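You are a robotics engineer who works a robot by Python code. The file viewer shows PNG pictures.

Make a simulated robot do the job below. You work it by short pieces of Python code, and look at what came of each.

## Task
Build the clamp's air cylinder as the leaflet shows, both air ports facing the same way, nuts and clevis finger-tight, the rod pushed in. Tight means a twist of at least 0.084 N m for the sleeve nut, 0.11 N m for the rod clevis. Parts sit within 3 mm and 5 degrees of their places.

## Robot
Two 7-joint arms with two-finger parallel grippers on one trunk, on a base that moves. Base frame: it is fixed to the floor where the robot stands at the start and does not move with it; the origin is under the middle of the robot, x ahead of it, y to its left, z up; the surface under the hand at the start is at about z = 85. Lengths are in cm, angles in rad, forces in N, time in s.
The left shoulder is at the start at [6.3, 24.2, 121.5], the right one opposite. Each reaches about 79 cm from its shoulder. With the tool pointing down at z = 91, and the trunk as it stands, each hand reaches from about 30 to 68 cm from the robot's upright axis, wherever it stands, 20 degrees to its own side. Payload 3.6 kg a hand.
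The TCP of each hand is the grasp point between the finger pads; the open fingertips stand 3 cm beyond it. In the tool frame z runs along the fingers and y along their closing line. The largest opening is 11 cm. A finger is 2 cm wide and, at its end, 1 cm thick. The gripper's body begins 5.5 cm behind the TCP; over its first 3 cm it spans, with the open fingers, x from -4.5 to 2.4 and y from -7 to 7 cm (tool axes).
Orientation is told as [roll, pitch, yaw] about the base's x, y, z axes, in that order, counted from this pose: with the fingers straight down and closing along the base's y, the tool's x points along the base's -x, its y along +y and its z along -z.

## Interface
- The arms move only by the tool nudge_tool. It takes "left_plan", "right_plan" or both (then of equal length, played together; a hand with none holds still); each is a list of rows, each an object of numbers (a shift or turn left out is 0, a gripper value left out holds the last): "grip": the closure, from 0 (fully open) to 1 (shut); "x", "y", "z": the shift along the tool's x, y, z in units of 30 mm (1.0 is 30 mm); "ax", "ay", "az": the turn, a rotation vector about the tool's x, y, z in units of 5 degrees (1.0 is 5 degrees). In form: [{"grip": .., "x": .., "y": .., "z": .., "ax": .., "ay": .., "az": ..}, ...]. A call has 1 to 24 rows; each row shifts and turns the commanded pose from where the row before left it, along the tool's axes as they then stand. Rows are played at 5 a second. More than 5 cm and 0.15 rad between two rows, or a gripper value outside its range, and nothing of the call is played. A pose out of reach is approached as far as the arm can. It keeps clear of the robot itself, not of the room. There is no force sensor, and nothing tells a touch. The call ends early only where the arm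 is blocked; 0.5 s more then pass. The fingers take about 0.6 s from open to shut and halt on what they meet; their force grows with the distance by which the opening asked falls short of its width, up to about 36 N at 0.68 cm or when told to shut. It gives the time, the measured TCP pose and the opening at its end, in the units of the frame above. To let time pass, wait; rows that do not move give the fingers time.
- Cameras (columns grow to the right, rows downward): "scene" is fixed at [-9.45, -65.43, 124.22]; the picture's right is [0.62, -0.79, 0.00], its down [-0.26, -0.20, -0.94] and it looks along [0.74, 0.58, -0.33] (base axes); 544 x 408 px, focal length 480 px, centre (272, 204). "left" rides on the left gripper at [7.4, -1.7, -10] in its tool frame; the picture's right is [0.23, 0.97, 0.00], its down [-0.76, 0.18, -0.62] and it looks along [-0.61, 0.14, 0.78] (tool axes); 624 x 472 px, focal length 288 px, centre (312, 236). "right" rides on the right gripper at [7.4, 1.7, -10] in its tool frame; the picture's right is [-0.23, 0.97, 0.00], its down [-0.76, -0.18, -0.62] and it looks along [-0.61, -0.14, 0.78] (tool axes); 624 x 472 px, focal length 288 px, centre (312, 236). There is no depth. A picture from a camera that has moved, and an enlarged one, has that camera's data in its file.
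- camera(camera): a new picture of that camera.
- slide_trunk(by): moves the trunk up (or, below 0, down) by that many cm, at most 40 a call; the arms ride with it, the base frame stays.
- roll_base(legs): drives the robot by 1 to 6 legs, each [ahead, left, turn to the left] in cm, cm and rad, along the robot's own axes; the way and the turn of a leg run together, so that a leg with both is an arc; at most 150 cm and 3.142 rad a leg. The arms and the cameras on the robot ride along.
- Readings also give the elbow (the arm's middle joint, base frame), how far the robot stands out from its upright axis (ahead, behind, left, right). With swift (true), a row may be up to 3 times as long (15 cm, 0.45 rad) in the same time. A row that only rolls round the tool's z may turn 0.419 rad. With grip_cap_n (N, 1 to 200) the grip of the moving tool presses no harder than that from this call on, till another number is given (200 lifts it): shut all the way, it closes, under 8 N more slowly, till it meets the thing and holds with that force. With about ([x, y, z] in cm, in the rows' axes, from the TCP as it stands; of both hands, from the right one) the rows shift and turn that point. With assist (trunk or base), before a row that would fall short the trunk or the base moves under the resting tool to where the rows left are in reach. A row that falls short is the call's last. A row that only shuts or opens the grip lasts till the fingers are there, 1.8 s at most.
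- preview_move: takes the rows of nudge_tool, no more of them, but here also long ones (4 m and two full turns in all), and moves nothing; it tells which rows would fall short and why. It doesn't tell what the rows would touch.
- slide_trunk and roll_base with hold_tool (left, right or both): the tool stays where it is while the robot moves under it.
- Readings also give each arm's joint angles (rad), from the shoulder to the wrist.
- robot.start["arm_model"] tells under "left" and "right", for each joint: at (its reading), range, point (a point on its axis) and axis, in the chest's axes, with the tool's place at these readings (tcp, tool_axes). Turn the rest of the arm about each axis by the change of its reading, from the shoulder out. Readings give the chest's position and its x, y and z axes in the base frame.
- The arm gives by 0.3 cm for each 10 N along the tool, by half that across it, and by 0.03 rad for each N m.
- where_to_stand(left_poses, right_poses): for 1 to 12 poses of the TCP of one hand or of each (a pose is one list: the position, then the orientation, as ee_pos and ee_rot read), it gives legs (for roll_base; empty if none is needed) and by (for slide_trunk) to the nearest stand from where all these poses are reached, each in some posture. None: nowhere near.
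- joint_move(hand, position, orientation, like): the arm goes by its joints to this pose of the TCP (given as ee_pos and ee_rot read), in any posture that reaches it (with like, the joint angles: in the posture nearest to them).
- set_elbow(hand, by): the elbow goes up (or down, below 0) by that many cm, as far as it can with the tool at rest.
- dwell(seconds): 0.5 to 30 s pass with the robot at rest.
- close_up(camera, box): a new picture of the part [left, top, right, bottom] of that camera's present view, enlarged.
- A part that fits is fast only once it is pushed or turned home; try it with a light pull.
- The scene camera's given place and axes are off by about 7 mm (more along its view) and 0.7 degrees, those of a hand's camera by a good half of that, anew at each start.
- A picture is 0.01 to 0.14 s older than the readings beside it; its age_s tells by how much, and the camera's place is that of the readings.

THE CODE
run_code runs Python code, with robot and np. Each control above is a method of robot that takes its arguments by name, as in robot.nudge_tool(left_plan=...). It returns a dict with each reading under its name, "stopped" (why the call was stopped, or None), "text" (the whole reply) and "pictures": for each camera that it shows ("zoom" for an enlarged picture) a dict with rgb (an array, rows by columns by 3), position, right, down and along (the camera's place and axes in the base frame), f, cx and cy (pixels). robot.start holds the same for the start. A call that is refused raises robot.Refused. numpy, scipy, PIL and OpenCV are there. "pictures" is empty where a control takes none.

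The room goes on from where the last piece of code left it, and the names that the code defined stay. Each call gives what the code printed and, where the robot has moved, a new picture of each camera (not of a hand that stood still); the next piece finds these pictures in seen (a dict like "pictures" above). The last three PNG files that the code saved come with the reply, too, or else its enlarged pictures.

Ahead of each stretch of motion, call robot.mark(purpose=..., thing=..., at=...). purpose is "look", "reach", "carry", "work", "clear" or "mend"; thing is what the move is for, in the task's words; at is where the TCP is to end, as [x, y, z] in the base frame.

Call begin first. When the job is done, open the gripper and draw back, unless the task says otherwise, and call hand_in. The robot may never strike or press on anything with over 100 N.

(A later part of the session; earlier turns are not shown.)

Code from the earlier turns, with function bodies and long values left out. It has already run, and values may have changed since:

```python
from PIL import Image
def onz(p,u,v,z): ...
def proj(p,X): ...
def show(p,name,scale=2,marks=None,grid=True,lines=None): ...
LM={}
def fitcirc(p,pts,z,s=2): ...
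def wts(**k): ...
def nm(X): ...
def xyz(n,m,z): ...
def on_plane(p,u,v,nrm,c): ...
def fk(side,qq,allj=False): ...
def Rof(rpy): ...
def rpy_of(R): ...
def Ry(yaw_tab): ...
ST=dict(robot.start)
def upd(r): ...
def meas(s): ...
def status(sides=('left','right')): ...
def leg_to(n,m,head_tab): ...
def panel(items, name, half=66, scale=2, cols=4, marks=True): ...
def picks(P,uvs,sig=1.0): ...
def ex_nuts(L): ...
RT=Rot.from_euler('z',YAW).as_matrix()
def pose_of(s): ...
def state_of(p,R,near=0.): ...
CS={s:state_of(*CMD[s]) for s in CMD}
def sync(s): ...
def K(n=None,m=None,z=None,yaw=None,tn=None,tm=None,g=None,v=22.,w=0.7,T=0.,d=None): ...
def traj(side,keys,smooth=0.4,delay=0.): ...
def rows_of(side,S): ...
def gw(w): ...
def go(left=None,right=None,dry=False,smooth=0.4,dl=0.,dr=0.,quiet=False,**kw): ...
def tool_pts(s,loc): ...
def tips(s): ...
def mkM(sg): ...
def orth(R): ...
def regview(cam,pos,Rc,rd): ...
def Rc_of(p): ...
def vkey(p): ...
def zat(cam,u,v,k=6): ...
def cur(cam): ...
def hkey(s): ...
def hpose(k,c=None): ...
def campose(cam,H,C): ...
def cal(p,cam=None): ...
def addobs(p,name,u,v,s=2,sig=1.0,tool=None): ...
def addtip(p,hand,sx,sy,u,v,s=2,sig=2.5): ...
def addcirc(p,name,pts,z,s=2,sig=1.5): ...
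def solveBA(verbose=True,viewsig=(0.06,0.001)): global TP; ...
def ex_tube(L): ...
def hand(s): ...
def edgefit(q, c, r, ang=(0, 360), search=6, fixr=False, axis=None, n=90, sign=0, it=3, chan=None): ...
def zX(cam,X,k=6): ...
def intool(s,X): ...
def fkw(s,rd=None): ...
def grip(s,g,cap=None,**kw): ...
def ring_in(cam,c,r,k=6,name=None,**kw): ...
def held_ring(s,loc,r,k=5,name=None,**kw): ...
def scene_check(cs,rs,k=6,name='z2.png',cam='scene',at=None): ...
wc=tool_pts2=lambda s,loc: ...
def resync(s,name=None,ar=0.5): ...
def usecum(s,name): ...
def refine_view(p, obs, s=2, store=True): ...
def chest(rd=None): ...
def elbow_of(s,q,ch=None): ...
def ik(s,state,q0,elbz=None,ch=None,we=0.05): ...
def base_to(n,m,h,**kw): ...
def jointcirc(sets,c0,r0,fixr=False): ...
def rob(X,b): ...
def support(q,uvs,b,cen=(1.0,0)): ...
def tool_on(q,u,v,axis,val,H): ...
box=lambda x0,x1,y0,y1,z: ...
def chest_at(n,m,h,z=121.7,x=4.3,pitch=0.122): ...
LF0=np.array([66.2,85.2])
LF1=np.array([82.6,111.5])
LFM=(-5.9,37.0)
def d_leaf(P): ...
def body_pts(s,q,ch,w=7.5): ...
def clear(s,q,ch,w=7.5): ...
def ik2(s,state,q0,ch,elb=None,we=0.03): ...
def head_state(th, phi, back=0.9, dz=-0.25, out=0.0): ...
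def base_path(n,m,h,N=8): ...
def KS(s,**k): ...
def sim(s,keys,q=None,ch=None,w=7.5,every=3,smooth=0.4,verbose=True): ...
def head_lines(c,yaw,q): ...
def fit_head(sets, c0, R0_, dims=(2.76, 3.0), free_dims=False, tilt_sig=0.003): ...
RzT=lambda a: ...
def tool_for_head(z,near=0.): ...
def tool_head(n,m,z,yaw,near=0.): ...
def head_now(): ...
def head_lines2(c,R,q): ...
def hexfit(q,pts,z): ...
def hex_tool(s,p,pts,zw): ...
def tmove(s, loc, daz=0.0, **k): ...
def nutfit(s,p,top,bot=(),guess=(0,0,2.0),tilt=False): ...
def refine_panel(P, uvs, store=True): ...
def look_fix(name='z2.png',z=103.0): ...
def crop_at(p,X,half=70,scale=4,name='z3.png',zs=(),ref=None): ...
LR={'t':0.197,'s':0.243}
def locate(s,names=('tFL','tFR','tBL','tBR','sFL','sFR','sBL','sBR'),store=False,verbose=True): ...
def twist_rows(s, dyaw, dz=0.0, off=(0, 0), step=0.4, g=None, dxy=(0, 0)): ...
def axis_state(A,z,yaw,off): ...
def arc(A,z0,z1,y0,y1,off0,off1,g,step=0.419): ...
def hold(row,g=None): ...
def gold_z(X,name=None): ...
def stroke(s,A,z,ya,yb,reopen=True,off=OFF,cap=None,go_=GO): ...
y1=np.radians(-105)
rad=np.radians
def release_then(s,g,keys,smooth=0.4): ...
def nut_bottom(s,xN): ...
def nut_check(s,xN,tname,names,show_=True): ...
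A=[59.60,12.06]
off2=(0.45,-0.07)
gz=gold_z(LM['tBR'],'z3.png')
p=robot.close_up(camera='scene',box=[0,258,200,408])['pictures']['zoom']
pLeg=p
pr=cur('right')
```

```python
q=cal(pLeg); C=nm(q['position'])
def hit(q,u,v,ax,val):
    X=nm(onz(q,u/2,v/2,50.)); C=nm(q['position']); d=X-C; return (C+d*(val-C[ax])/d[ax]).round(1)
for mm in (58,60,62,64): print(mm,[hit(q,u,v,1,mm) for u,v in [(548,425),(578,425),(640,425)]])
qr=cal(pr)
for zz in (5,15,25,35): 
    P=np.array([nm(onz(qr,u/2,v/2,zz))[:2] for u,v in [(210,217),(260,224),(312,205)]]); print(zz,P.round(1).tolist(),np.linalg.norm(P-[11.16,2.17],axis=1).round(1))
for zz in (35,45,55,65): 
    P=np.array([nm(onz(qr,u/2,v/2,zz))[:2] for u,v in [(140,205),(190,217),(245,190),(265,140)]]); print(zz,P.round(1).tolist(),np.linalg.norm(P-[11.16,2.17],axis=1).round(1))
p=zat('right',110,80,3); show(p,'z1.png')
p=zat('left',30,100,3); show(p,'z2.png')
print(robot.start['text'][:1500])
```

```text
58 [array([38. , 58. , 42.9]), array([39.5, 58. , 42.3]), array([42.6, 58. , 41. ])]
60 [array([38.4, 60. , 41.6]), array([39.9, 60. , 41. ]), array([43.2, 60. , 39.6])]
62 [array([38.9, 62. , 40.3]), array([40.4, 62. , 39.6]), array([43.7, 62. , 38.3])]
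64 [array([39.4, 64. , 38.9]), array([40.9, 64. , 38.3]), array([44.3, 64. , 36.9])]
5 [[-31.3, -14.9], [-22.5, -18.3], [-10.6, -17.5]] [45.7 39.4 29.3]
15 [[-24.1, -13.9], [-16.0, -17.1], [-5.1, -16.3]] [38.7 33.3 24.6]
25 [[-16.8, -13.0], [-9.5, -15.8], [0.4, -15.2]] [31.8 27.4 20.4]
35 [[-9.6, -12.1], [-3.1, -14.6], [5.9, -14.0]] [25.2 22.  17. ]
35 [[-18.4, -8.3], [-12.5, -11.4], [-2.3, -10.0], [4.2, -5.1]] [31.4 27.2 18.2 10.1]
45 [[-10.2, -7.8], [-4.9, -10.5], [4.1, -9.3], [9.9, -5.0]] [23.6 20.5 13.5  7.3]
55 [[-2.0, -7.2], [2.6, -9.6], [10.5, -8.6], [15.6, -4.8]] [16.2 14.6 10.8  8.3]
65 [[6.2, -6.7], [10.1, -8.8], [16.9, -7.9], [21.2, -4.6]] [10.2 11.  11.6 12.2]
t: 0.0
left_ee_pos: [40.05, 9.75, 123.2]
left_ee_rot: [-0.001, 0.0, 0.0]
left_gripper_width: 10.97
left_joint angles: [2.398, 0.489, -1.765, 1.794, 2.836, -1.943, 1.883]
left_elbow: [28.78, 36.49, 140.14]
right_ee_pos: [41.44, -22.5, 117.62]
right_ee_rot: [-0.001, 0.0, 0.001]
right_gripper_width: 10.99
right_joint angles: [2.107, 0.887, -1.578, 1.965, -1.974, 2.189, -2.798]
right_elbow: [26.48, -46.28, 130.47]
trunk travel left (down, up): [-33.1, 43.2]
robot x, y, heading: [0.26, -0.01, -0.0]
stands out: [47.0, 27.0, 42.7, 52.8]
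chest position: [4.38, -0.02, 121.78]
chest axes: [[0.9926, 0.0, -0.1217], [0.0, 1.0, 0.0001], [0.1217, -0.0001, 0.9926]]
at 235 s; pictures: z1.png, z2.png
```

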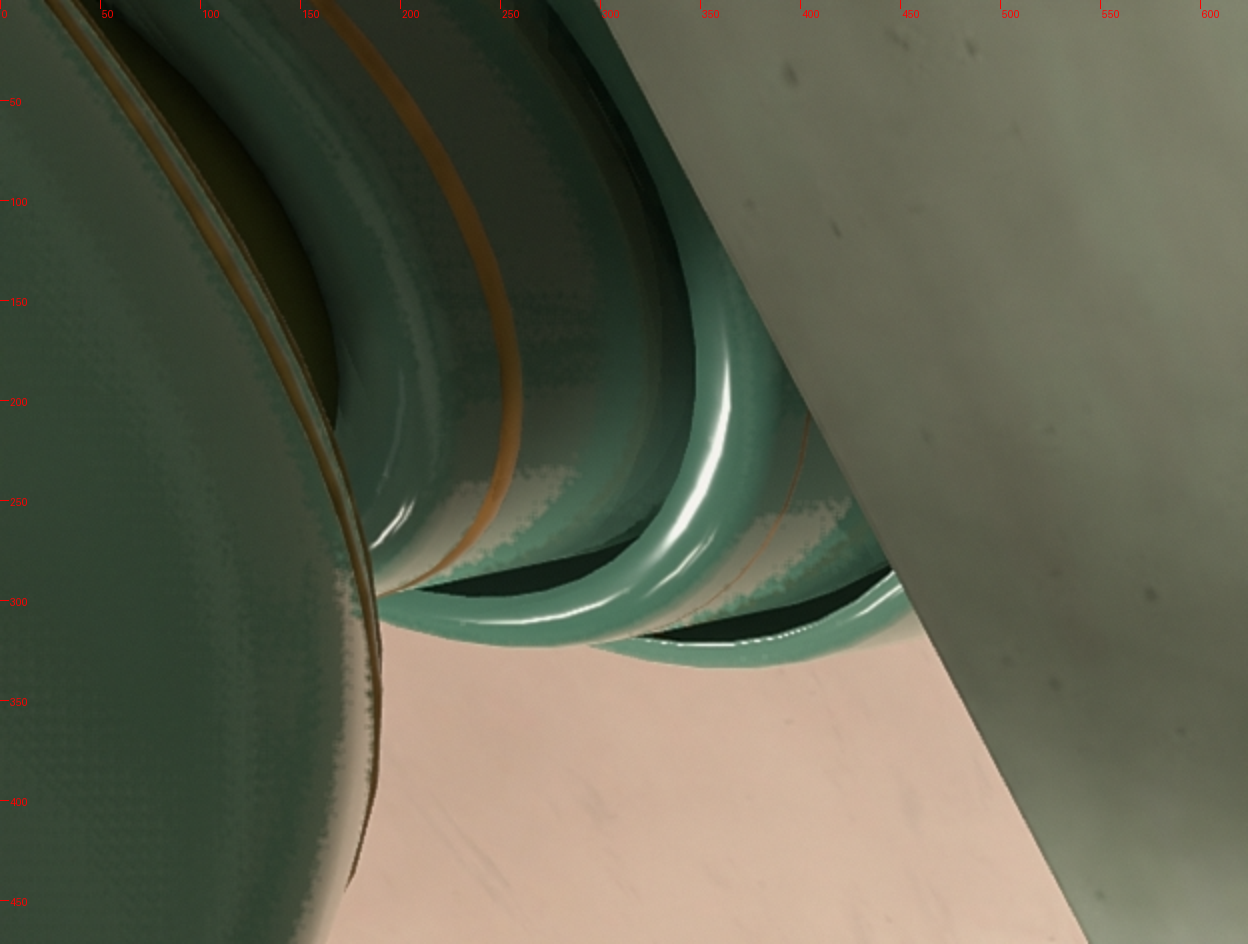

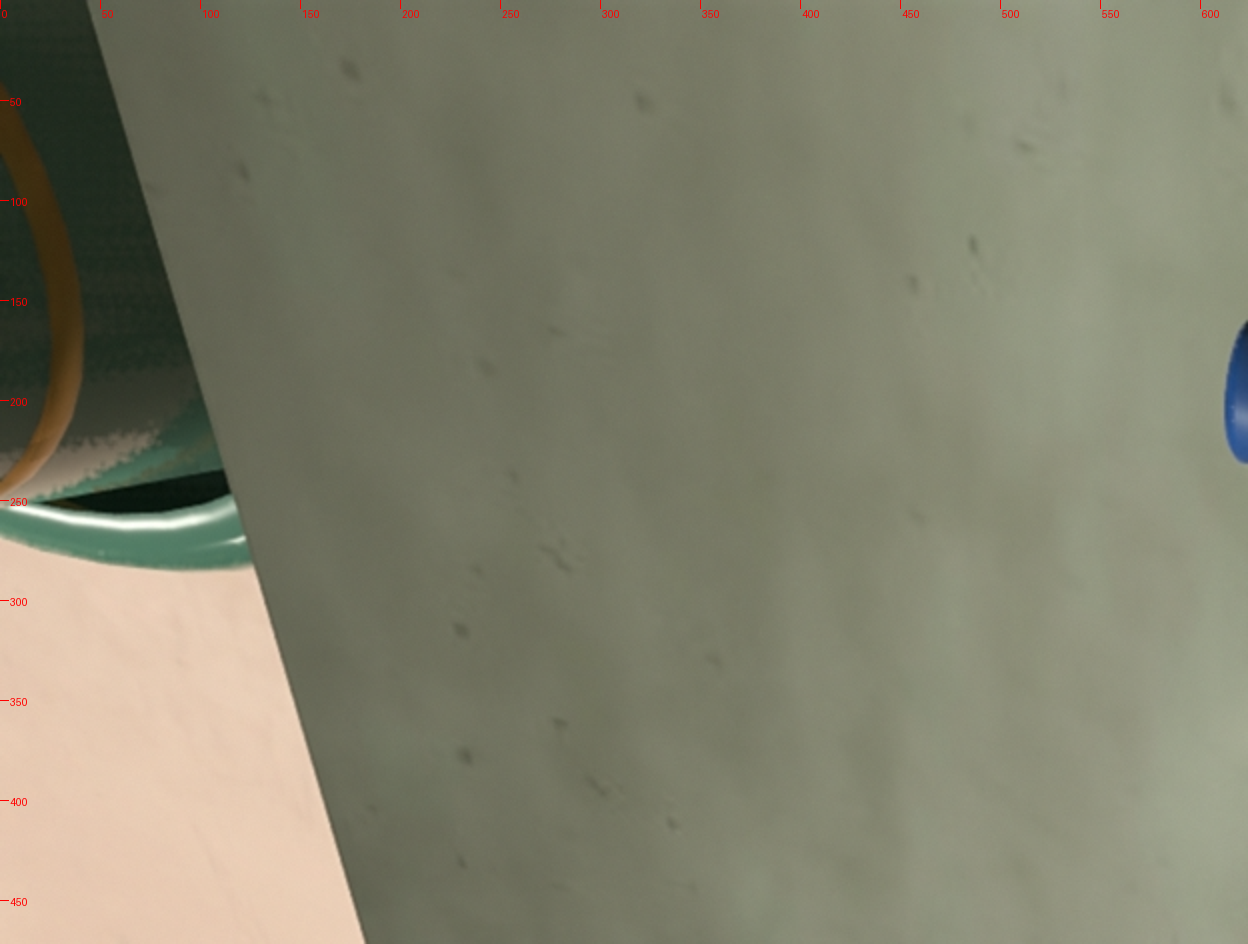

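```python
ims=[]; PN={}
for k in ('NA','NB'):
    p=zX('scene',LM[k]+[0,0,-0.8],6); PN[k]=crop_at(p,LM[k]+[0,0,-0.8],half=40,scale=8,name='z1.png'); ims.append(Image.open('z1.png').copy())
W=Image.new('RGB',(1280,640)); W.paste(ims[0],(0,0)); W.paste(ims[1],(640,0)); W.save('z1.png')
p=zX('scene',xyz(86,-6,88),3); show(p,'z2.png')
print(LF0,LF1,LFM)
```

```text
[66.2 85.2] [ 82.6 111.5] (-5.9, 37.0)
at 235 s; pictures: z1.png, z2.png
```

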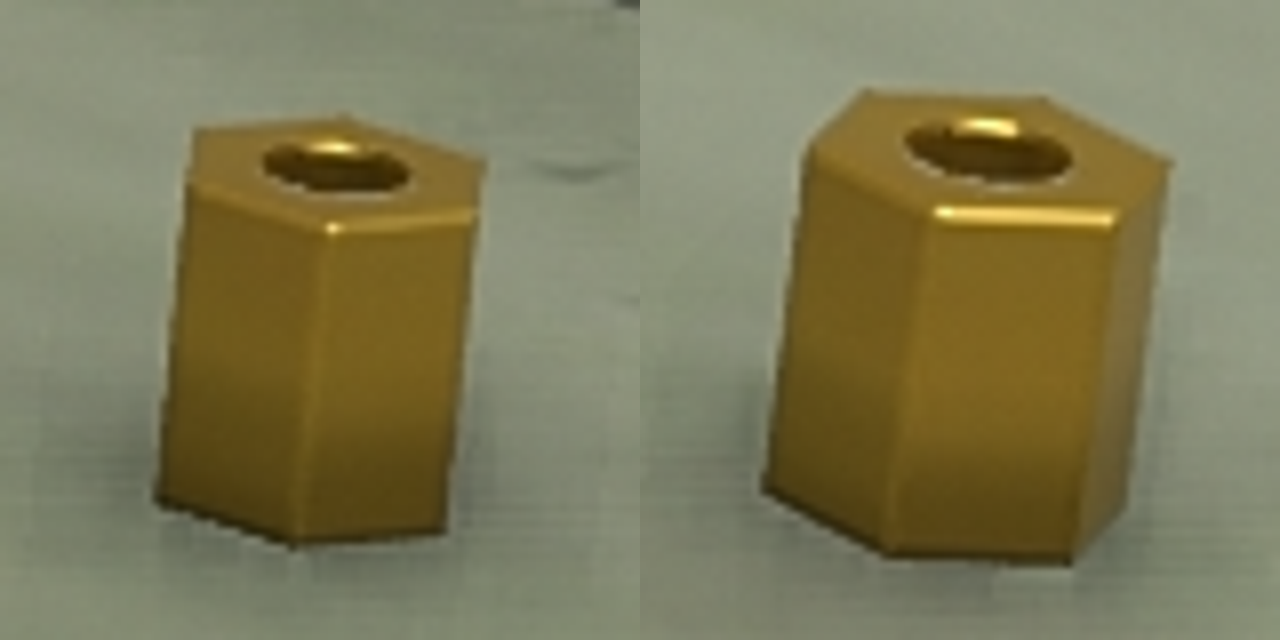

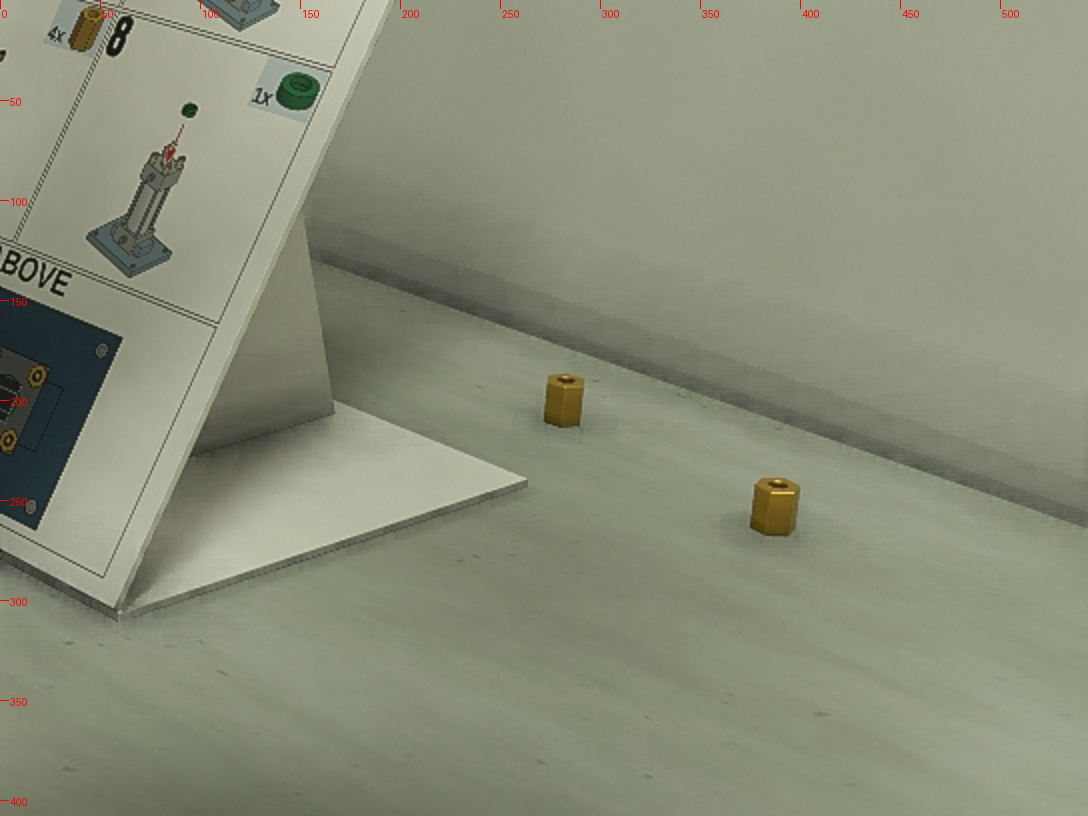

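```python
HX={}
for k,pts in (('NA',[(193,130),(343,116),(486,162),(478,208),(331,228),(187,184)]),('NB',[(226,90),(407,97),(532,162),(476,212),(292,208),(168,153)])):
    q=cal(PN[k]); X=np.array([nm(onz(q,u/8,v/8,86.62)) for u,v in pts]); c=X.mean(0); a=np.arctan2(X[:,1]-c[1],X[:,0]-c[0])
    HX[k]=np.angle(np.exp(6j*a).sum())/6; print(k,c,np.linalg.norm((X-c)[:,:2],axis=1).round(2),np.degrees(HX[k]))
def tilt_state(P,az,tilt,flip=False):
    # fingers lean so that they point toward bench azimuth az; tilt is about the closing axis; camera on the near (under) side, or on top if flip
    ax=np.array([np.sin(az),-np.cos(az)])*tilt
    return np.array([P[0],P[1],P[2],ax[0],ax[1],az+(np.pi if flip else 0)])
s=tilt_state([0,0,0],rad(60),0.5); print(RT.T@pose_of(s)[1])
```

```text
NA [91.823 -2.427 86.62 ] [0.75 0.75 0.73 0.71 0.76 0.75] -22.919443437116538
NB [ 89.589 -13.04   86.62 ] [0.75 0.76 0.74 0.7  0.73 0.76] 18.579823805327695
[[-0.439 -0.866  0.24 ]
 [-0.76   0.5    0.415]
 [-0.479  0.    -0.878]]
at 235 s; pictures: none, as the robot has not moved
```

```python
import time; t0=time.time()
NAp=nm(LM['NA']); NBp=nm(LM['NB'])
def grasp_state(Np,az,tilt,flip,depth=2.3):
    # the nut's point 0.45 below its top sits on the tool axis at 'depth'
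    st=tilt_state([0,0,0],az,tilt,flip); zt=(RT.T@pose_of(st)[1])[:,2]; st[:3]=Np+[0,0,-0.3]-depth*zt; return st
q0=np.array([1.3,0.6,-1.3,0.8,-2.0,1.2,-0.5])
res=[]
for bm in (-10,-6,-2):
  for hh in (0.7,0.95,1.2):
    ch=chest_at(15.3,bm,hh); sh=nm(ch[0]+ch[1]@np.array([1.94,-24.16,0]))
    for az in (37,52,67,82,97):
      for tilt in (0.4,0.6,0.8,1.0):
        st=grasp_state(NAp,rad(az),tilt,False)
        q,e,el=ik2('right',st,q0,ch,elb=np.array([66,-40,118.]),we=0.01)
        if e<0.1:
            c=clear('right',q,ch,3.0); res.append((min(c['leaf'][0],c['back'][0]),bm,hh,az,tilt,c['leaf'],c['back'],c['table'],q.round(2),el,sh.round(1)))
res.sort(key=lambda r:-r[0])
for tl in (0.4,0.6,0.8,1.0):
    print('tilt',tl)
    for r in [r for r in res if r[4]==tl][:8]: print(r)
print(time.time()-t0)
```

```text
tilt 0.4
(3.6, -10, 0.7, 67, 0.4, (3.7, 'fore'), (3.6, 'body'), (7.6, 'body'), array([ 1.39,  0.83, -1.58,  0.85, -1.65,  1.07,  2.31]), array([ 66.2, -26.2, 114.6]), array([ 35.6, -24.5, 121.5]))
(3.6, -6, 0.7, 67, 0.4, (3.6, 'fore'), (3.6, 'body'), (7.6, 'body'), array([ 1.36,  0.93, -1.55,  0.94, -1.65,  1.07,  2.28]), array([ 65.8, -25.6, 114.8]), array([ 35.6, -20.5, 121.5]))
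(3.5, -2, 0.7, 67, 0.4, (3.5, 'fore'), (3.6, 'body'), (7.6, 'body'), array([ 1.33,  1.03, -1.51,  0.99, -1.63,  1.07,  2.23]), array([ 65.2, -24.5, 115. ]), array([ 35.6, -16.5, 121.5]))
(3.0, -10, 0.7, 82, 0.4, (4.4, 'fore'), (3.0, 'body'), (7.6, 'body'), array([ 1.4 ,  0.74, -1.57,  0.63, -1.53,  1.21,  1.82]), array([ 66.1, -23.5, 114.2]), array([ 35.6, -24.5, 121.5]))
(3.0, -10, 0.95, 82, 0.4, (5.1, 'fore'), (3.0, 'body'), (7.6, 'body'), array([ 1.08,  1.24, -1.24,  1.04, -1.61,  1.14,  1.99]), array([ 68.2, -26.6, 114.9]), array([ 38.6, -19. , 121.5]))
(3.0, -6, 0.7, 82, 0.4, (4.3, 'fore'), (3.0, 'body'), (7.6, 'body'), array([ 1.37,  0.86, -1.54,  0.74, -1.53,  1.21,  1.81]), array([ 66. , -23.2, 114.4]), array([ 35.6, -20.5, 121.5]))
(3.0, -6, 0.95, 82, 0.4, (4.8, 'fore'), (3.0, 'body'), (7.6, 'body'), array([ 0.92,  1.31, -1.08,  1.07, -1.59,  1.15,  1.92]), array([ 67.5, -25.3, 115.1]), array([ 38.6, -15. , 121.5]))
(3.0, -2, 0.7, 82, 0.4, (4.1, 'fore'), (3.0, 'body'), (7.6, 'body'), array([ 1.34,  0.96, -1.51,  0.81, -1.53,  1.21,  1.77]), array([ 65.6, -22.3, 114.6]), array([ 35.6, -16.5, 121.5]))
tilt 0.6
(4.2, -10, 0.7, 67, 0.6, (5.9, 'wrist'), (4.2, 'body'), (5.7, 'cam'), array([ 1.37,  0.94, -1.64,  1.  , -1.38,  0.77,  2.3 ]), array([ 65.7, -29.8, 114.7]), array([ 35.6, -24.5, 121.5]))
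(4.2, -10, 1.2, 67, 0.6, (5.5, 'fore'), (4.2, 'body'), (5.7, 'cam'), array([ 0.04,  1.77, -0.95,  1.37, -2.86, -0.4 , -1.49]), array([ 69.7, -22.3, 125.3]), array([ 40.1, -13. , 121.5]))
(4.2, -6, 0.7, 67, 0.6, (5.9, 'wrist'), (4.2, 'body'), (5.7, 'cam'), array([ 1.33,  1.03, -1.6 ,  1.05, -1.36,  0.78,  2.23]), array([ 65.1, -28.8, 114.8]), array([ 35.6, -20.5, 121.5]))
(4.2, -6, 1.2, 67, 0.6, (5.1, 'fore'), (4.2, 'body'), (5.7, 'cam'), array([ 0.44,  1.78, -1.35,  1.35, -2.86, -0.47, -1.53]), array([ 68.9, -20.8, 125.2]), array([ 40.1,  -9. , 121.5]))
(4.2, -2, 0.7, 67, 0.6, (5.9, 'wrist'), (4.2, 'body'), (5.7, 'cam'), array([ 1.27,  1.12, -1.55,  1.08, -1.32,  0.8 ,  2.14]), array([ 64.3, -27.4, 115. ]), array([ 35.6, -16.5, 121.5]))
(4.2, -2, 1.2, 67, 0.6, (4.7, 'fore'), (4.2, 'body'), (5.7, 'cam'), array([ 0.76,  1.81, -1.68,  1.32, -2.86, -0.55, -1.56]), array([ 67.9, -18.9, 124.9]), array([ 40.1,  -5. , 121.5]))
(3.2, -10, 0.7, 82, 0.6, (7.8, 'fore'), (3.2, 'body'), (5.7, 'cam'), array([ 1.36,  0.84, -1.61,  0.72, -1.19,  1.03,  1.71]), array([ 65.9, -26.7, 113.8]), array([ 35.6, -24.5, 121.5]))
(3.2, -10, 0.95, 82, 0.6, (8.3, 'fore'), (3.2, 'body'), (5.7, 'cam'), array([ 0.94,  1.3 , -1.18,  1.06, -1.26,  0.94,  1.82]), array([ 67.6, -28.8, 114.8]), array([ 38.6, -19. , 121.5]))
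tilt 0.8
(5.1, -10, 0.7, 52, 0.8, (5.1, 'wrist'), (5.6, 'fing'), (2.8, 'cam'), array([ 1.75,  0.91, -2.45,  1.26, -2.86, -0.03, -1.48]), array([ 66.6, -29.2, 120.4]), array([ 35.6, -24.5, 121.5]))
(5.1, -10, 0.95, 52, 0.8, (5.1, 'wrist'), (5.6, 'fing'), (2.8, 'cam'), array([ 0.63,  1.43, -1.05,  1.47, -1.9 ,  0.27, -2.99]), array([ 66.1, -33. , 116.2]), array([ 38.6, -19. , 121.5]))
(5.1, -10, 1.2, 52, 0.8, (5.1, 'wrist'), (5.6, 'fing'), (2.8, 'cam'), array([ 1.46,  1.8 , -2.12,  1.55, -2.86, -0.01, -1.76]), array([ 67.1, -28.8, 121.1]), array([ 40.1, -13. , 121.5]))
(5.1, -6, 0.7, 52, 0.8, (5.1, 'wrist'), (5.6, 'fing'), (2.8, 'cam'), array([ 1.76,  1.02, -2.45,  1.3 , -2.86, -0.07, -1.54]), array([ 65.9, -28.3, 120.5]), array([ 35.6, -20.5, 121.5]))
(5.1, -6, 1.2, 52, 0.8, (5.1, 'wrist'), (5.6, 'fing'), (2.8, 'cam'), array([ 1.49,  1.88, -2.17,  1.53, -2.86, -0.11, -1.76]), array([ 65.8, -26.9, 121.3]), array([ 40.1,  -9. , 121.5]))
(5.1, -2, 0.7, 52, 0.8, (5.1, 'wrist'), (5.6, 'fing'), (2.8, 'cam'), array([ 1.78,  1.11, -2.47,  1.32, -2.86, -0.12, -1.58]), array([ 65.1, -27.2, 120.6]), array([ 35.6, -16.5, 121.5]))
(5.1, -2, 0.95, 52, 0.8, (5.1, 'wrist'), (5.6, 'fing'), (2.8, 'cam'), array([-0.25,  1.63, -0.43,  1.47, -2.86, -0.11, -1.71]), array([ 65.5, -26.9, 121.1]), array([ 38.6, -11. , 121.5]))
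(5.1, -2, 1.2, 52, 0.8, (5.1, 'wrist'), (5.6, 'fing'), (2.8, 'cam'), array([ 1.51,  1.95, -2.21,  1.5 , -2.86, -0.21, -1.76]), array([ 64.4, -24.7, 121.4]), array([ 40.1,  -5. , 121.5]))
tilt 1.0
(5.7, -10, 0.7, 52, 1.0, (7.1, 'wrist'), (5.7, 'fing'), (-0.2, 'cam'), array([ 1.22,  1.07, -1.68,  1.28, -2.86,  0.04, -1.93]), array([ 64.2, -34.5, 113.3]), array([ 35.6, -24.5, 121.5]))
(5.7, -10, 1.2, 52, 1.0, (7.1, 'wrist'), (5.7, 'fing'), (-0.2, 'cam'), array([ 2.12,  2.02, -2.55,  1.54, -2.85, -0.04, -2.05]), array([ 63.3, -32.7, 114.3]), array([ 40.1, -13. , 121.5]))
(5.7, -6, 0.7, 52, 1.0, (7.1, 'wrist'), (5.7, 'fing'), (-0.2, 'cam'), array([ 1.17,  1.16, -1.64,  1.31, -2.86, -0.03, -1.92]), array([ 63.2, -33.1, 113.8]), array([ 35.6, -20.5, 121.5]))
(5.7, -6, 0.95, 52, 1.0, (7.1, 'wrist'), (5.7, 'fing'), (-0.2, 'cam'), array([-0.3 ,  1.37, -0.15,  1.47, -2.86, -0.04, -2.01]), array([ 63.3, -32.8, 114.1]), array([ 38.6, -15. , 121.5]))
(5.7, -6, 1.2, 52, 1.0, (7.1, 'wrist'), (5.7, 'fing'), (-0.2, 'cam'), array([ 1.99,  2.05, -2.48,  1.51, -2.68, -0.16, -2.16]), array([ 62.4, -30.2, 115.5]), array([ 40.1,  -9. , 121.5]))
(5.7, -2, 0.7, 52, 1.0, (7.1, 'wrist'), (5.7, 'fing'), (-0.2, 'cam'), array([ 1.13,  1.24, -1.62,  1.32, -2.75, -0.12, -2.  ]), array([ 62.3, -31.3, 114.5]), array([ 35.6, -16.5, 121.5]))
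(5.7, -2, 0.95, 52, 1.0, (7.1, 'wrist'), (5.7, 'fing'), (-0.2, 'cam'), array([ 1.1 ,  1.58, -1.84,  1.46, -1.75, -0.35, -2.74]), array([ 65. , -27.7, 119.4]), array([ 38.6, -11. , 121.5]))
(5.7, -2, 1.2, 52, 1.0, (7.1, 'wrist'), (5.7, 'fing'), (-0.2, 'cam'), array([ 1.92,  2.1 , -2.44,  1.47, -2.76, -0.28, -2.03]), array([ 61.1, -27.5, 116.1]), array([ 40.1,  -5. , 121.5]))
88.2892861366272
at 235 s; pictures: none, as the robot has not moved
```

```python
def sim_from(s,st0,q,ch,keys,**kw):
    old=CS[s].copy(); CS[s]=np.array(st0,float)
    try:
        S=traj(s,keys); q=sim(s,S,q=q,ch=ch,**kw)
    finally: CS[s]=old
    return q,S[-1,:6]
FST=(14.8,-4.0,0.72)
kR1=[K(68,-17,106,yaw=rad(-41.4),tn=0,tm=0,g=gw(3.5))]
q,st=sim_from('right',CS['right'],np.array(ST['right_joint angles']),chest(),kR1,w=3.5,every=4)
print('roll')
for (n_,m_,h_) in base_path(*FST):
    ch=chest_at(n_,m_,h_); q,e,el=ik2('right',st,q,ch); print(round(n_,1),round(m_,1),round(h_,2),e,q.round(2),el)
chF=chest_at(*FST); qF=q.copy(); stF=st.copy()
print('NB')
q,st=sim_from('right',st,q,chF,[K(84,-16,98),K(89.6,-13.04,93.5,v=14),K(z=88.5,v=10)],w=3.5,every=3)
print('BL')
q,st=sim_from('right',st,q,chF,[K(z=92,v=14),K(72,-15,104),K(62,-2,111.3,yaw=rad(-60)),K(59.6,16.1,111.3,yaw=rad(-75)),K(z=105,v=8),K(yaw=rad(-195))],w=1.5,every=3)
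```

```text
[ 53.6 -11.2 113.7] 0.0 [ 1.83  0.78 -1.36  2.03 -2.15  2.26 -1.03] [ 45.8 -38.2 125.4] {'leaf': (22.3, 'fing'), 'back': (41.0, 'body'), 'side': (69.9, 'cam')}
[ 61.6 -14.4 109.4] 0.0 [ 1.82  0.79 -1.52  1.77 -2.16  2.09 -1.68] [ 45.8 -38.4 124.6] {'leaf': (14.9, 'fing'), 'back': (32.6, 'body'), 'side': (73.2, 'cam')}
[ 68. -17. 106.] 0.0 [ 1.79  0.73 -1.61  1.48 -2.14  1.96 -2.21] [ 46.9 -36.8 123.8] {'leaf': (10.9, 'fing'), 'back': (26.7, 'body'), 'side': (76.9, 'cam')}
worst {'leaf': (10.9, 'fing'), 'back': (26.7, 'body'), 'side': (69.9, 'cam'), 'table': (26.3, 'body'), 'ftab': (18.0, 'fing')}
roll
11.4 1.3 0.18 0.0 [ 1.79  0.84 -1.6   1.58 -2.15  1.97 -2.14] [ 48.3 -38.1 123.7]
11.7 0.4 0.26 0.0 [ 1.79  0.96 -1.6   1.68 -2.16  1.98 -2.09] [ 49.5 -39.2 123.5]
12.1 -0.4 0.34 0.0 [ 1.8   1.08 -1.6   1.78 -2.17  1.99 -2.04] [ 50.8 -40.2 123.2]
12.5 -1.2 0.41 0.0 [ 1.8   1.2  -1.59  1.87 -2.17  2.   -2.  ] [ 51.9 -40.9 123. ]
13.0 -2.0 0.49 0.0 [ 1.81  1.33 -1.59  1.95 -2.18  2.02 -1.97] [ 52.9 -41.6 122.6]
13.5 -2.7 0.57 0.0 [ 1.82  1.45 -1.59  2.04 -2.19  2.04 -1.95] [ 53.7 -42.  122.3]
14.1 -3.4 0.64 0.0 [ 1.82  1.58 -1.58  2.11 -2.2   2.06 -1.93] [ 54.4 -42.4 121.8]
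14.8 -4.0 0.72 0.0 [ 1.83  1.71 -1.57  2.19 -2.22  2.09 -1.93] [ 54.9 -42.6 121.3]
NB
[ 69.  -16.9 105.5] 0.0 [ 1.82  1.7  -1.58  2.15 -2.22  2.07 -1.94] [ 55.3 -42.3 121.3] {'leaf': (10.2, 'fing'), 'back': (25.8, 'body'), 'side': (76.9, 'cam')}
[ 79.  -16.3 100.5] 0.0 [ 1.73  1.5  -1.67  1.72 -2.15  1.82 -2.05] [ 59.7 -37.8 121.4] {'leaf': (4.9, 'body'), 'back': (15.7, 'body'), 'side': (76.3, 'cam')}
[ 87.1 -14.4  95.5] 0.0 [ 1.61  1.23 -1.69  1.24 -2.03  1.64 -2.19] [ 64.  -30.9 120. ] {'leaf': (1.1, 'cam'), 'back': (7.6, 'body'), 'side': (74.3, 'cam')}
[ 89.6 -13.   90.4] 0.0 [ 1.48  1.08 -1.67  0.98 -1.94  1.52 -2.25] [ 65.3 -26.5 117.5] {'leaf': (5.1, 'cam'), 'back': (5.1, 'body'), 'side': (73.0, 'cam')}
[ 89.6 -13.   88.5] 0.0 [ 1.43  1.05 -1.66  0.94 -1.91  1.47 -2.25] [ 65.3 -26.  116.6] {'leaf': (5.7, 'fore'), 'back': (5.1, 'body'), 'side': (73.0, 'cam')}
worst {'leaf': (0.8, 'cam'), 'back': (5.1, 'body'), 'side': (73.0, 'cam'), 'table': (8.8, 'body'), 'ftab': (0.5, 'fing')}
BL
[ 89.6 -13.   89.2] 0.0 [ 1.45  1.06 -1.66  0.95 -1.92  1.49 -2.25] [ 65.3 -26.2 116.9] {'leaf': (5.5, 'wrist'), 'back': (5.1, 'body'), 'side': (73.0, 'cam')}
[ 83.5 -13.7  96.2] 0.0 [ 1.6   1.32 -1.66  1.46 -2.08  1.67 -2.06] [ 62.8 -33.3 120.3] {'leaf': (-0.7, 'cam'), 'back': (11.2, 'body'), 'side': (73.7, 'cam')}
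[ 73.1 -14.4 103.3] 0.0 [ 1.73  1.56 -1.58  1.98 -2.19  1.94 -1.9 ] [ 58.4 -39.3 121.6] {'leaf': (5.8, 'body'), 'back': (21.6, 'body'), 'side': (74.3, 'cam')}
[ 65.4  -6.4 108.8] 0.0 [ 1.81  1.37 -1.48  2.19 -2.17  2.15 -1.4 ] [ 61.9 -34.7 122.9] {'leaf': (9.9, 'fing'), 'back': (28.9, 'body'), 'side': (65.6, 'cam')}
[ 61.1   4.7 111.3] 0.0 [ 1.8   0.97 -1.4   2.08 -2.17  2.2  -0.92] [ 66.2 -23.1 124.2] {'leaf': (14.8, 'fing'), 'back': (29.1, 'upper'), 'side': (54.0, 'cam')}
[ 59.7  15.6 110.6] 0.0 [ 1.77  0.62 -1.41  1.78 -2.24  2.19 -0.71] [ 66.1 -12.1 124. ] {'leaf': (15.7, 'fing'), 'back': (29.3, 'upper'), 'side': (43.0, 'cam')}
[ 59.6  16.1 106.1] 0.0 [ 1.67  0.61 -1.42  1.8  -2.29  2.11 -0.65] [ 66.1 -11.8 121.2] {'leaf': (13.4, 'fing'), 'back': (29.2, 'upper'), 'side': (42.4, 'cam')}
[ 59.6  16.1 105. ] 0.0 [ 1.61  0.61 -1.38  1.8  -2.35  2.14 -0.36] [ 66.1 -11.8 119.7] {'leaf': (13.0, 'fing'), 'back': (29.3, 'upper'), 'side': (42.7, 'cam')}
[ 59.6  16.1 105. ] 0.0 [ 1.56  0.6  -1.32  1.8  -2.42  2.21  0.01] [ 65.9 -11.6 118.5] {'leaf': (12.8, 'fing'), 'back': (29.4, 'upper'), 'side': (44.2, 'cam')}
[ 59.6  16.1 105. ] 0.0 [ 1.51  0.59 -1.25  1.8  -2.5   2.28  0.37] [ 65.8 -11.4 117.4] {'leaf': (12.9, 'fing'), 'back': (29.6, 'upper'), 'side': (46.6, 'cam')}
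[ 59.6  16.1 105. ] 0.0 [ 1.46  0.57 -1.19  1.8  -2.59  2.37  0.72] [ 65.5 -11.1 116.2] {'leaf': (13.0, 'cam'), 'back': (29.8, 'upper'), 'side': (46.5, 'body')}
[ 59.6  16.1 105. ] 0.0 [ 1.41  0.56 -1.12  1.8  -2.7   2.45  1.06] [ 65.2 -10.8 115. ] {'leaf': (12.5, 'upper'), 'back': (30.2, 'upper'), 'side': (46.7, 'body')}
[ 59.6  16.1 105. ] 0.0 [ 1.4   0.55 -1.1   1.8  -2.73  2.49  1.17] [ 65.1 -10.7 114.6] {'leaf': (12.4, 'upper'), 'back': (30.3, 'upper'), 'side': (46.6, 'body')}
worst {'leaf': (-0.7, 'cam'), 'back': (5.1, 'body'), 'side': (42.4, 'cam'), 'table': (9.5, 'body'), 'ftab': (1.2, 'fing')}
at 235 s; pictures: none, as the robot has not moved
```

```python
def ride(st,ch0,ch1):
    P,R=pose_of(st); Rr=ch1[1]@ch0[1].T; return state_of(ch1[0]+Rr@(P-ch0[0]),Rr@R,near=st[5]+0.6)
chB=chest_at(11.16,2.17,0.106); st=ride(CS['right'],chB,chF); st[3:5]=0; q=np.array(ST['right_joint angles']); print(st)
yB=rad(-101.4)
print('NB')
q,st=sim_from('right',st,q,chF,[K(66,-12,110,yaw=rad(-85)),K(77,-21.5,100,yaw=yB),K(87,-19.5,95.5),K(89.6,-13.04,93.5,v=14),K(z=88.5,v=10)],w=3.5,every=4)
print('BL')
q,st=sim_from('right',st,q,chF,[K(z=91,v=14),K(87,-19.5,95),K(76,-21.5,100),K(65,-10,110),K(61,6,111.5,yaw=rad(-75)),K(59.6,16.1,111.3),K(z=105,v=8),K(yaw=rad(-195))],w=1.5,every=5)
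print('NA')
gA=grasp_state(NAp,rad(-270),0.55,False); print(gA)
zt=(RT.T@pose_of(gA)[1])[:,2]; pre=gA[:3]-6*zt
kNA=[K(z=110.5,v=14),K(63,-2,111,yaw=rad(-215)),K(76,-19,103,yaw=rad(-250),tn=0.25),K(88,-16,97,yaw=gA[5],tn=gA[3],tm=gA[4]),K(*pre,v=14),K(*gA[:3],v=10)]
q,st=sim_from('right',st,q,chF,kNA,w=3.0,every=3); qA,stA=q.copy(),st.copy()
```

```text
[ 56.586   9.341 114.      0.      0.     -0.957]
NB
[ 57.    8.4 113.8] 0.0 [ 1.83  0.8  -1.34  2.06 -2.15  2.27 -0.97] [ 66.5 -17.9 125.4] {'leaf': (18.9, 'fing'), 'back': (28.8, 'upper'), 'side': (50.7, 'cam')}
[ 63.2  -5.7 111.2] 0.0 [ 1.78  1.33 -1.35  2.23 -2.18  2.26 -0.98] [ 62.5 -33.7 123. ] {'leaf': (12.2, 'fing'), 'back': (31.0, 'body'), 'side': (64.2, 'cam')}
[ 72.  -17.2 104.6] 0.0 [ 1.67  1.65 -1.48  2.03 -2.2   2.   -1.06] [ 56.3 -41.4 121.7] {'leaf': (7.6, 'cam'), 'back': (22.5, 'body'), 'side': (76.0, 'cam')}
[ 84.6 -19.9  96.6] 0.0 [ 1.56  1.42 -1.61  1.41 -2.07  1.68 -1.18] [ 61.  -36.  120.4] {'leaf': (7.1, 'cam'), 'back': (9.7, 'body'), 'side': (79.1, 'cam')}
[ 89.6 -13.1  92.2] 0.0 [ 1.48  1.1  -1.6   1.01 -2.01  1.59 -1.22] [ 65.2 -27.2 117.9] {'leaf': (5.0, 'wrist'), 'back': (4.7, 'body'), 'side': (72.4, 'cam')}
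[ 89.6 -13.   88.5] 0.0 [ 1.39  1.05 -1.58  0.94 -1.96  1.5  -1.21] [ 65.2 -26.1 116.1] {'leaf': (5.8, 'wrist'), 'back': (4.7, 'body'), 'side': (72.3, 'cam')}
worst {'leaf': (5.0, 'wrist'), 'back': (4.7, 'body'), 'side': (50.7, 'cam'), 'table': (8.8, 'body'), 'ftab': (0.5, 'fing')}
BL
[ 89.6 -13.1  89.2] 0.0 [ 1.41  1.06 -1.59  0.95 -1.97  1.52 -1.21] [ 65.2 -26.3 116.5] {'leaf': (5.5, 'wrist'), 'back': (4.7, 'body'), 'side': (72.3, 'cam')}
[ 78.2 -20.9  99.1] 0.0 [ 1.56  1.61 -1.55  1.75 -2.13  1.76 -1.06] [ 57.2 -40.6 121.3] {'leaf': (5.6, 'cam'), 'back': (16.1, 'body'), 'side': (80.1, 'cam')}
[ 65.1  -9.  109.7] 0.0 [ 1.73  1.46 -1.35  2.22 -2.19  2.22 -0.7 ] [ 60.4 -36.9 122.4] {'leaf': (11.0, 'fing'), 'back': (29.2, 'body'), 'side': (68.1, 'cam')}
[ 60.2  11.9 111.4] 0.0 [ 1.78  0.73 -1.39  1.89 -2.22  2.22 -0.72] [ 66.5 -15.6 124.2] {'leaf': (15.7, 'fing'), 'back': (28.8, 'upper'), 'side': (46.6, 'cam')}
[ 59.6  16.1 105.4] 0.0 [ 1.64  0.61 -1.42  1.8  -2.3   2.11 -0.61] [ 66.1 -11.8 120.6] {'leaf': (13.0, 'fing'), 'back': (29.2, 'upper'), 'side': (42.4, 'cam')}
[ 59.6  16.1 105. ] 0.0 [ 1.56  0.6  -1.32  1.8  -2.42  2.21 -0.01] [ 65.9 -11.6 118.6] {'leaf': (12.8, 'fing'), 'back': (29.4, 'upper'), 'side': (44.1, 'cam')}
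[ 59.6  16.1 105. ] 0.0 [ 1.48  0.58 -1.21  1.8  -2.56  2.34  0.59] [ 65.6 -11.2 116.6] {'leaf': (13.1, 'fing'), 'back': (29.8, 'upper'), 'side': (46.5, 'body')}
[ 59.6  16.1 105. ] 0.0 [ 1.4   0.55 -1.11  1.8  -2.73  2.48  1.13] [ 65.1 -10.7 114.7] {'leaf': (12.4, 'upper'), 'back': (30.2, 'upper'), 'side': (46.6, 'body')}
[ 59.6  16.1 105. ] 0.0 [ 1.4   0.55 -1.1   1.8  -2.74  2.49  1.16] [ 65.1 -10.7 114.6] {'leaf': (12.4, 'upper'), 'back': (30.3, 'upper'), 'side': (46.6, 'body')}
worst {'leaf': (5.5, 'wrist'), 'back': (4.7, 'body'), 'side': (42.4, 'cam'), 'table': (9.5, 'body'), 'ftab': (1.2, 'fing')}
NA
[91.834 -3.621 88.302  0.55   0.    -4.712]
[ 59.6  16.1 105.7] 0.0 [ 1.41  0.55 -1.1   1.8  -2.73  2.5   1.16] [ 65.2 -10.6 115.1] {'leaf': (12.5, 'upper'), 'back': (30.2, 'upper'), 'side': (46.6, 'body')}
[ 60.4  12.  110.6] 0.0 [ 1.51  0.67 -1.07  1.89 -2.67  2.62  1.17] [ 66.3 -13.9 118.1] {'leaf': (14.3, 'upper'), 'back': (29.1, 'upper'), 'side': (50.7, 'body')}
[ 63.   -0.5 110.8] 0.0 [ 1.35  1.07 -0.86  2.15 -2.59  2.65  1.26] [ 65.2 -26.8 117.6] {'leaf': (12.8, 'fing'), 'back': (29.5, 'cam'), 'side': (63.3, 'body')}
[ 69.5 -10.6 107. ] 0.0 [ 0.9   1.55 -0.62  2.11 -2.1   1.94  1.56] [ 58.4 -39.3 121.5] {'leaf': (6.1, 'fing'), 'back': (24.8, 'body'), 'side': (74.6, 'body')}
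[ 77.4 -18.2 102.3] 0.0 [ 0.91  1.73 -0.93  1.78 -1.69  1.44  1.59] [ 55.4 -42.  124.7] {'leaf': (9.1, 'body'), 'back': (16.8, 'body'), 'side': (81.9, 'upper')}
[ 87.3 -15.6  97.3] 0.0 [ 0.96  1.39 -0.92  1.19 -1.59  1.45  1.5 ] [ 60.7 -36.1 117.4] {'leaf': (10.2, 'body'), 'back': (7.3, 'body'), 'side': (81.8, 'fing')}
[90.9 -8.9 94.3] 0.0 [ 1.11  1.11 -0.97  0.9  -1.72  1.49  1.48] [ 63.9 -28.7 114. ] {'leaf': (8.9, 'body'), 'back': (3.7, 'body'), 'side': (75.1, 'fing')}
[91.8 -4.6 90. ] 0.0 [ 1.15  0.92 -0.99  0.67 -1.75  1.44  1.42] [ 64.8 -23.2 112. ] {'leaf': (7.4, 'fore'), 'back': (2.8, 'body'), 'side': (70.8, 'fing')}
[91.8 -3.6 88.3] 0.0 [ 1.15  0.86 -0.99  0.59 -1.75  1.42  1.39] [ 64.8 -21.5 111.3] {'leaf': (6.3, 'fore'), 'back': (2.8, 'body'), 'side': (69.8, 'fing')}
worst {'leaf': (6.1, 'fing'), 'back': (2.8, 'body'), 'side': (46.6, 'body'), 'table': (6.3, 'cam'), 'ftab': (0.2, 'fing')}
at 235 s; pictures: none, as the robot has not moved
```

```python
robot.mark(purpose='clear',thing='sleeve nut',at=list(xyz(53,20,113)))
go(left=release_then('left',gw(2.0),[K(z=110.5,v=14),K(53,20,113,yaw=rad(-60),g=gw(4.5))]))
pl=cur('left'); p2=look_fix('z2.png',101.0)
robot.mark(purpose='reach',thing='sleeve nut',at=list(xyz(89.6,-13.04,88.5)))
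r=base_to(*FST); print(r['text'][-400:]); status()
```

```text
>> ["left joints allow a turn about the tool's z of: [4.363, -2.967]"]
left nm [ 53.123  19.933 112.96 ] err [ 0.123 -0.067 -0.04 ] roterr [ 0.    -0.001  0.003] yawT -1.044 w 4.5 q [1.812, 0.593, -1.386, 1.874, 2.538, -2.225, 0.949] elb [ 40.4  44.8 125.6]
t 238.1 stopped None chest [ 15.398   2.95  121.83 ]
base [14.753 -3.689  0.   ] 0.7219347702891152 None [49.6, 32.8, 45.7, 51.0]
1, -1.244]
right_gripper_width: 5.12
right_joint angles: [1.827, 0.785, -1.346, 2.054, -2.15, 2.271, -0.977]
right_elbow: [58.91, -35.07, 125.39]
trunk travel left (down, up): [-33.3, 43.1]
robot x, y, heading: [13.09, -7.74, 0.433]
stands out: [49.6, 32.8, 45.7, 51.0]
chest position: [17.14, -5.79, 121.9]
chest axes: [[0.9007, 0.4175, -0.1201], [-0.4205, 0.9073, 0.0004], [0.1091, 0.0502, 0.9928]]
left nm [ 38.954  34.854 113.   ] err [0.01  0.047 0.015] roterr [ 0.001 -0.001  0.001] yawT -0.428 w 4.5 q [1.812, 0.595, -1.386, 1.876, 2.538, -2.225, 0.949] elb [ 13.7  48.1 125.7]
right nm [ 56.745   9.325 113.98 ] err [ 0.035  0.004 -0.064] roterr [-0.    -0.001 -0.001] yawT -0.955 w 5.12 q [1.827, 0.785, -1.346, 2.054, -2.15, 2.271, -0.977] elb [ 66.5 -16.8 125.4]
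t 240.3 stopped None chest [ 18.079  -0.666 121.9  ]
at 240 s; pictures: scene, right, left, z2.png
```

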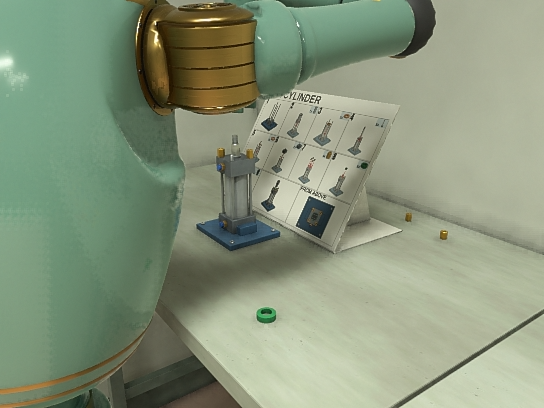

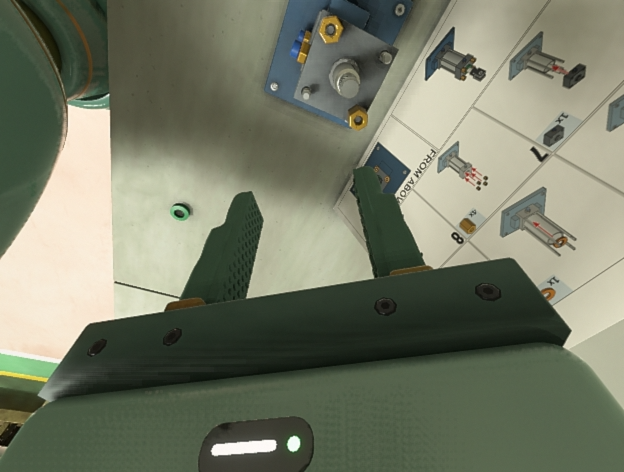

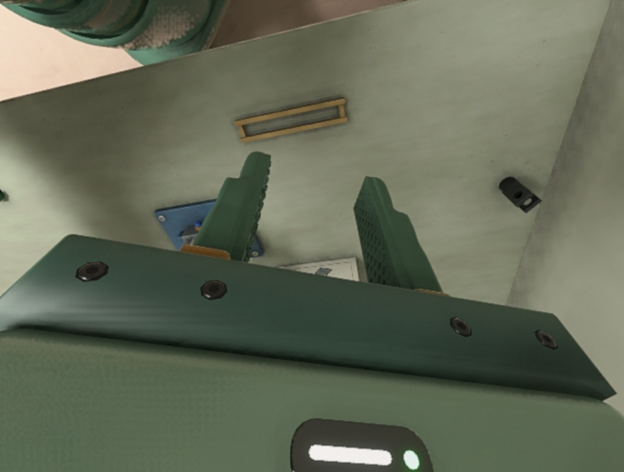

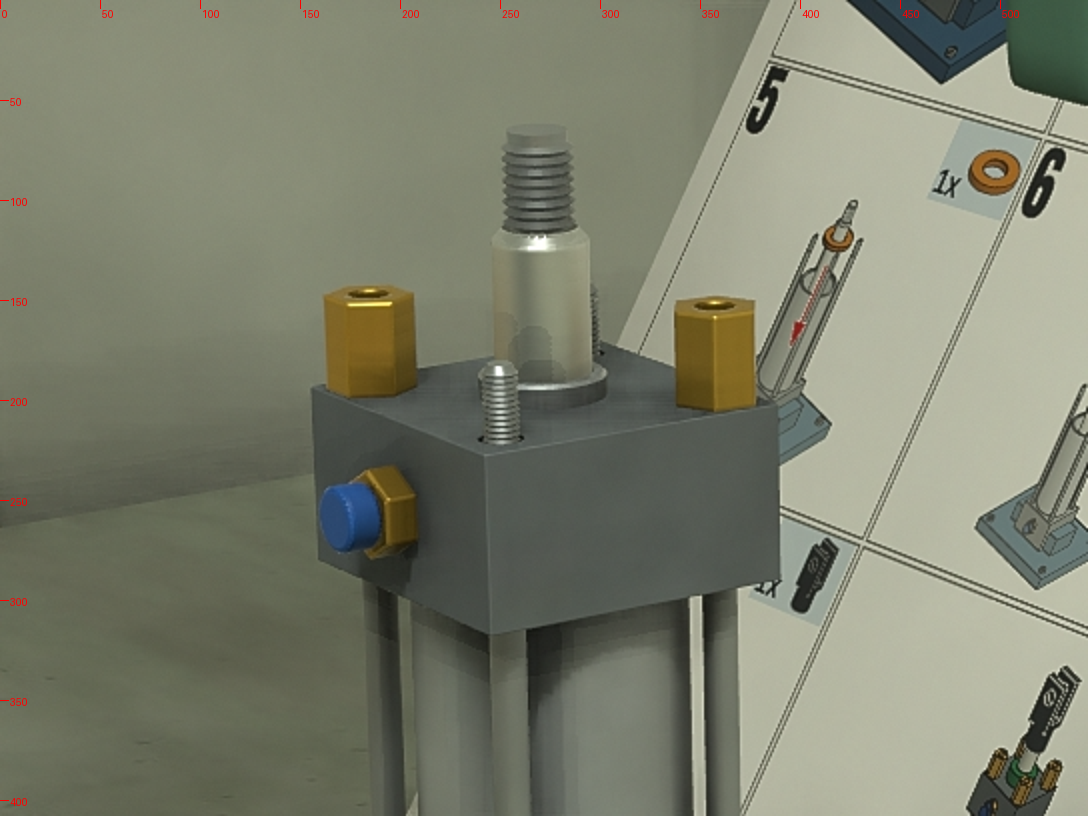

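```python
print(LR)
locate('right',names=('tFR','tBL','sFL','sFR','sBL','sBR'))
for k in ('FL','BR'):
    X=np.r_[LM['t'+k][:2],102.84]; p=zX('right',X,6); q=cal(p); px=q['f']/np.linalg.norm(X-q['position'])
    c,r_,e,sh=edgefit(q,X,0.33,search=0.1*px,n=60); print(k,nm(c-X),r_,e,sh)
    if k=='BR': show(p,'z1.png',lines=[[proj(q,c+r_*np.array([np.cos(a),np.sin(a),0])) for a in np.linspace(0,2*np.pi,30)]])
CS['right'][3:5]=CS['right'][3:5]
kNB=[K(66,-12,110,yaw=rad(-85),tn=0,tm=0,g=gw(3.5)),K(77,-21.5,100,yaw=yB),K(87,-19.5,95.5),K(89.6,-13.1,93.5,v=14)]
sim('right',kNB,w=3.5,every=5); go(right=kNB,dry=True)
```

```text
{'t': 0.197, 's': 0.243}
located on ['tFR', 'tBL', 'sBL'] corr [-0.006 -0.043 -0.026] max res 0.0036
FL [-0.044  0.018  0.   ] 0.29460376483810824 0.4724746030501509 0.8
BR [-0.007  0.008  0.   ] 0.33508215294982185 0.1915693050016511 0.9333333333333333
[ 57.1   8.3 113.9] 0.0 [ 1.82  0.82 -1.34  2.08 -2.15  2.27 -0.97] [ 66.6 -18.  125.4] {'leaf': (18.8, 'fing'), 'back': (28.7, 'upper'), 'side': (50.7, 'cam')}
[ 65.1  -9.8 110.3] 0.0 [ 1.76  1.5  -1.36  2.24 -2.19  2.24 -1.03] [ 59.7 -37.4 122.6] {'leaf': (10.7, 'fing'), 'back': (29.2, 'body'), 'side': (68.3, 'cam')}
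[ 78.3 -20.9  99.6] 0.0 [ 1.61  1.63 -1.59  1.75 -2.13  1.77 -1.09] [ 57.  -40.3 121.5] {'leaf': (5.6, 'cam'), 'back': (16.0, 'body'), 'side': (80.1, 'cam')}
[ 89.3 -13.7  93.7] 0.0 [ 1.51  1.15 -1.62  1.06 -2.01  1.62 -1.22] [ 64.9 -28.  118.8] {'leaf': (5.4, 'wrist'), 'back': (4.9, 'body'), 'side': (73.0, 'cam')}
[ 89.6 -13.1  93.5] 0.0 [ 1.51  1.13 -1.62  1.04 -2.01  1.61 -1.22] [ 65.1 -27.3 118.7] {'leaf': (5.1, 'wrist'), 'back': (4.7, 'body'), 'side': (72.3, 'cam')}
worst {'leaf': (5.1, 'wrist'), 'back': (4.7, 'body'), 'side': (50.7, 'cam'), 'table': (13.8, 'body'), 'ftab': (5.5, 'fing')}
rows 17 every row is in reach
at 240 s; pictures: scene, z1.png
```

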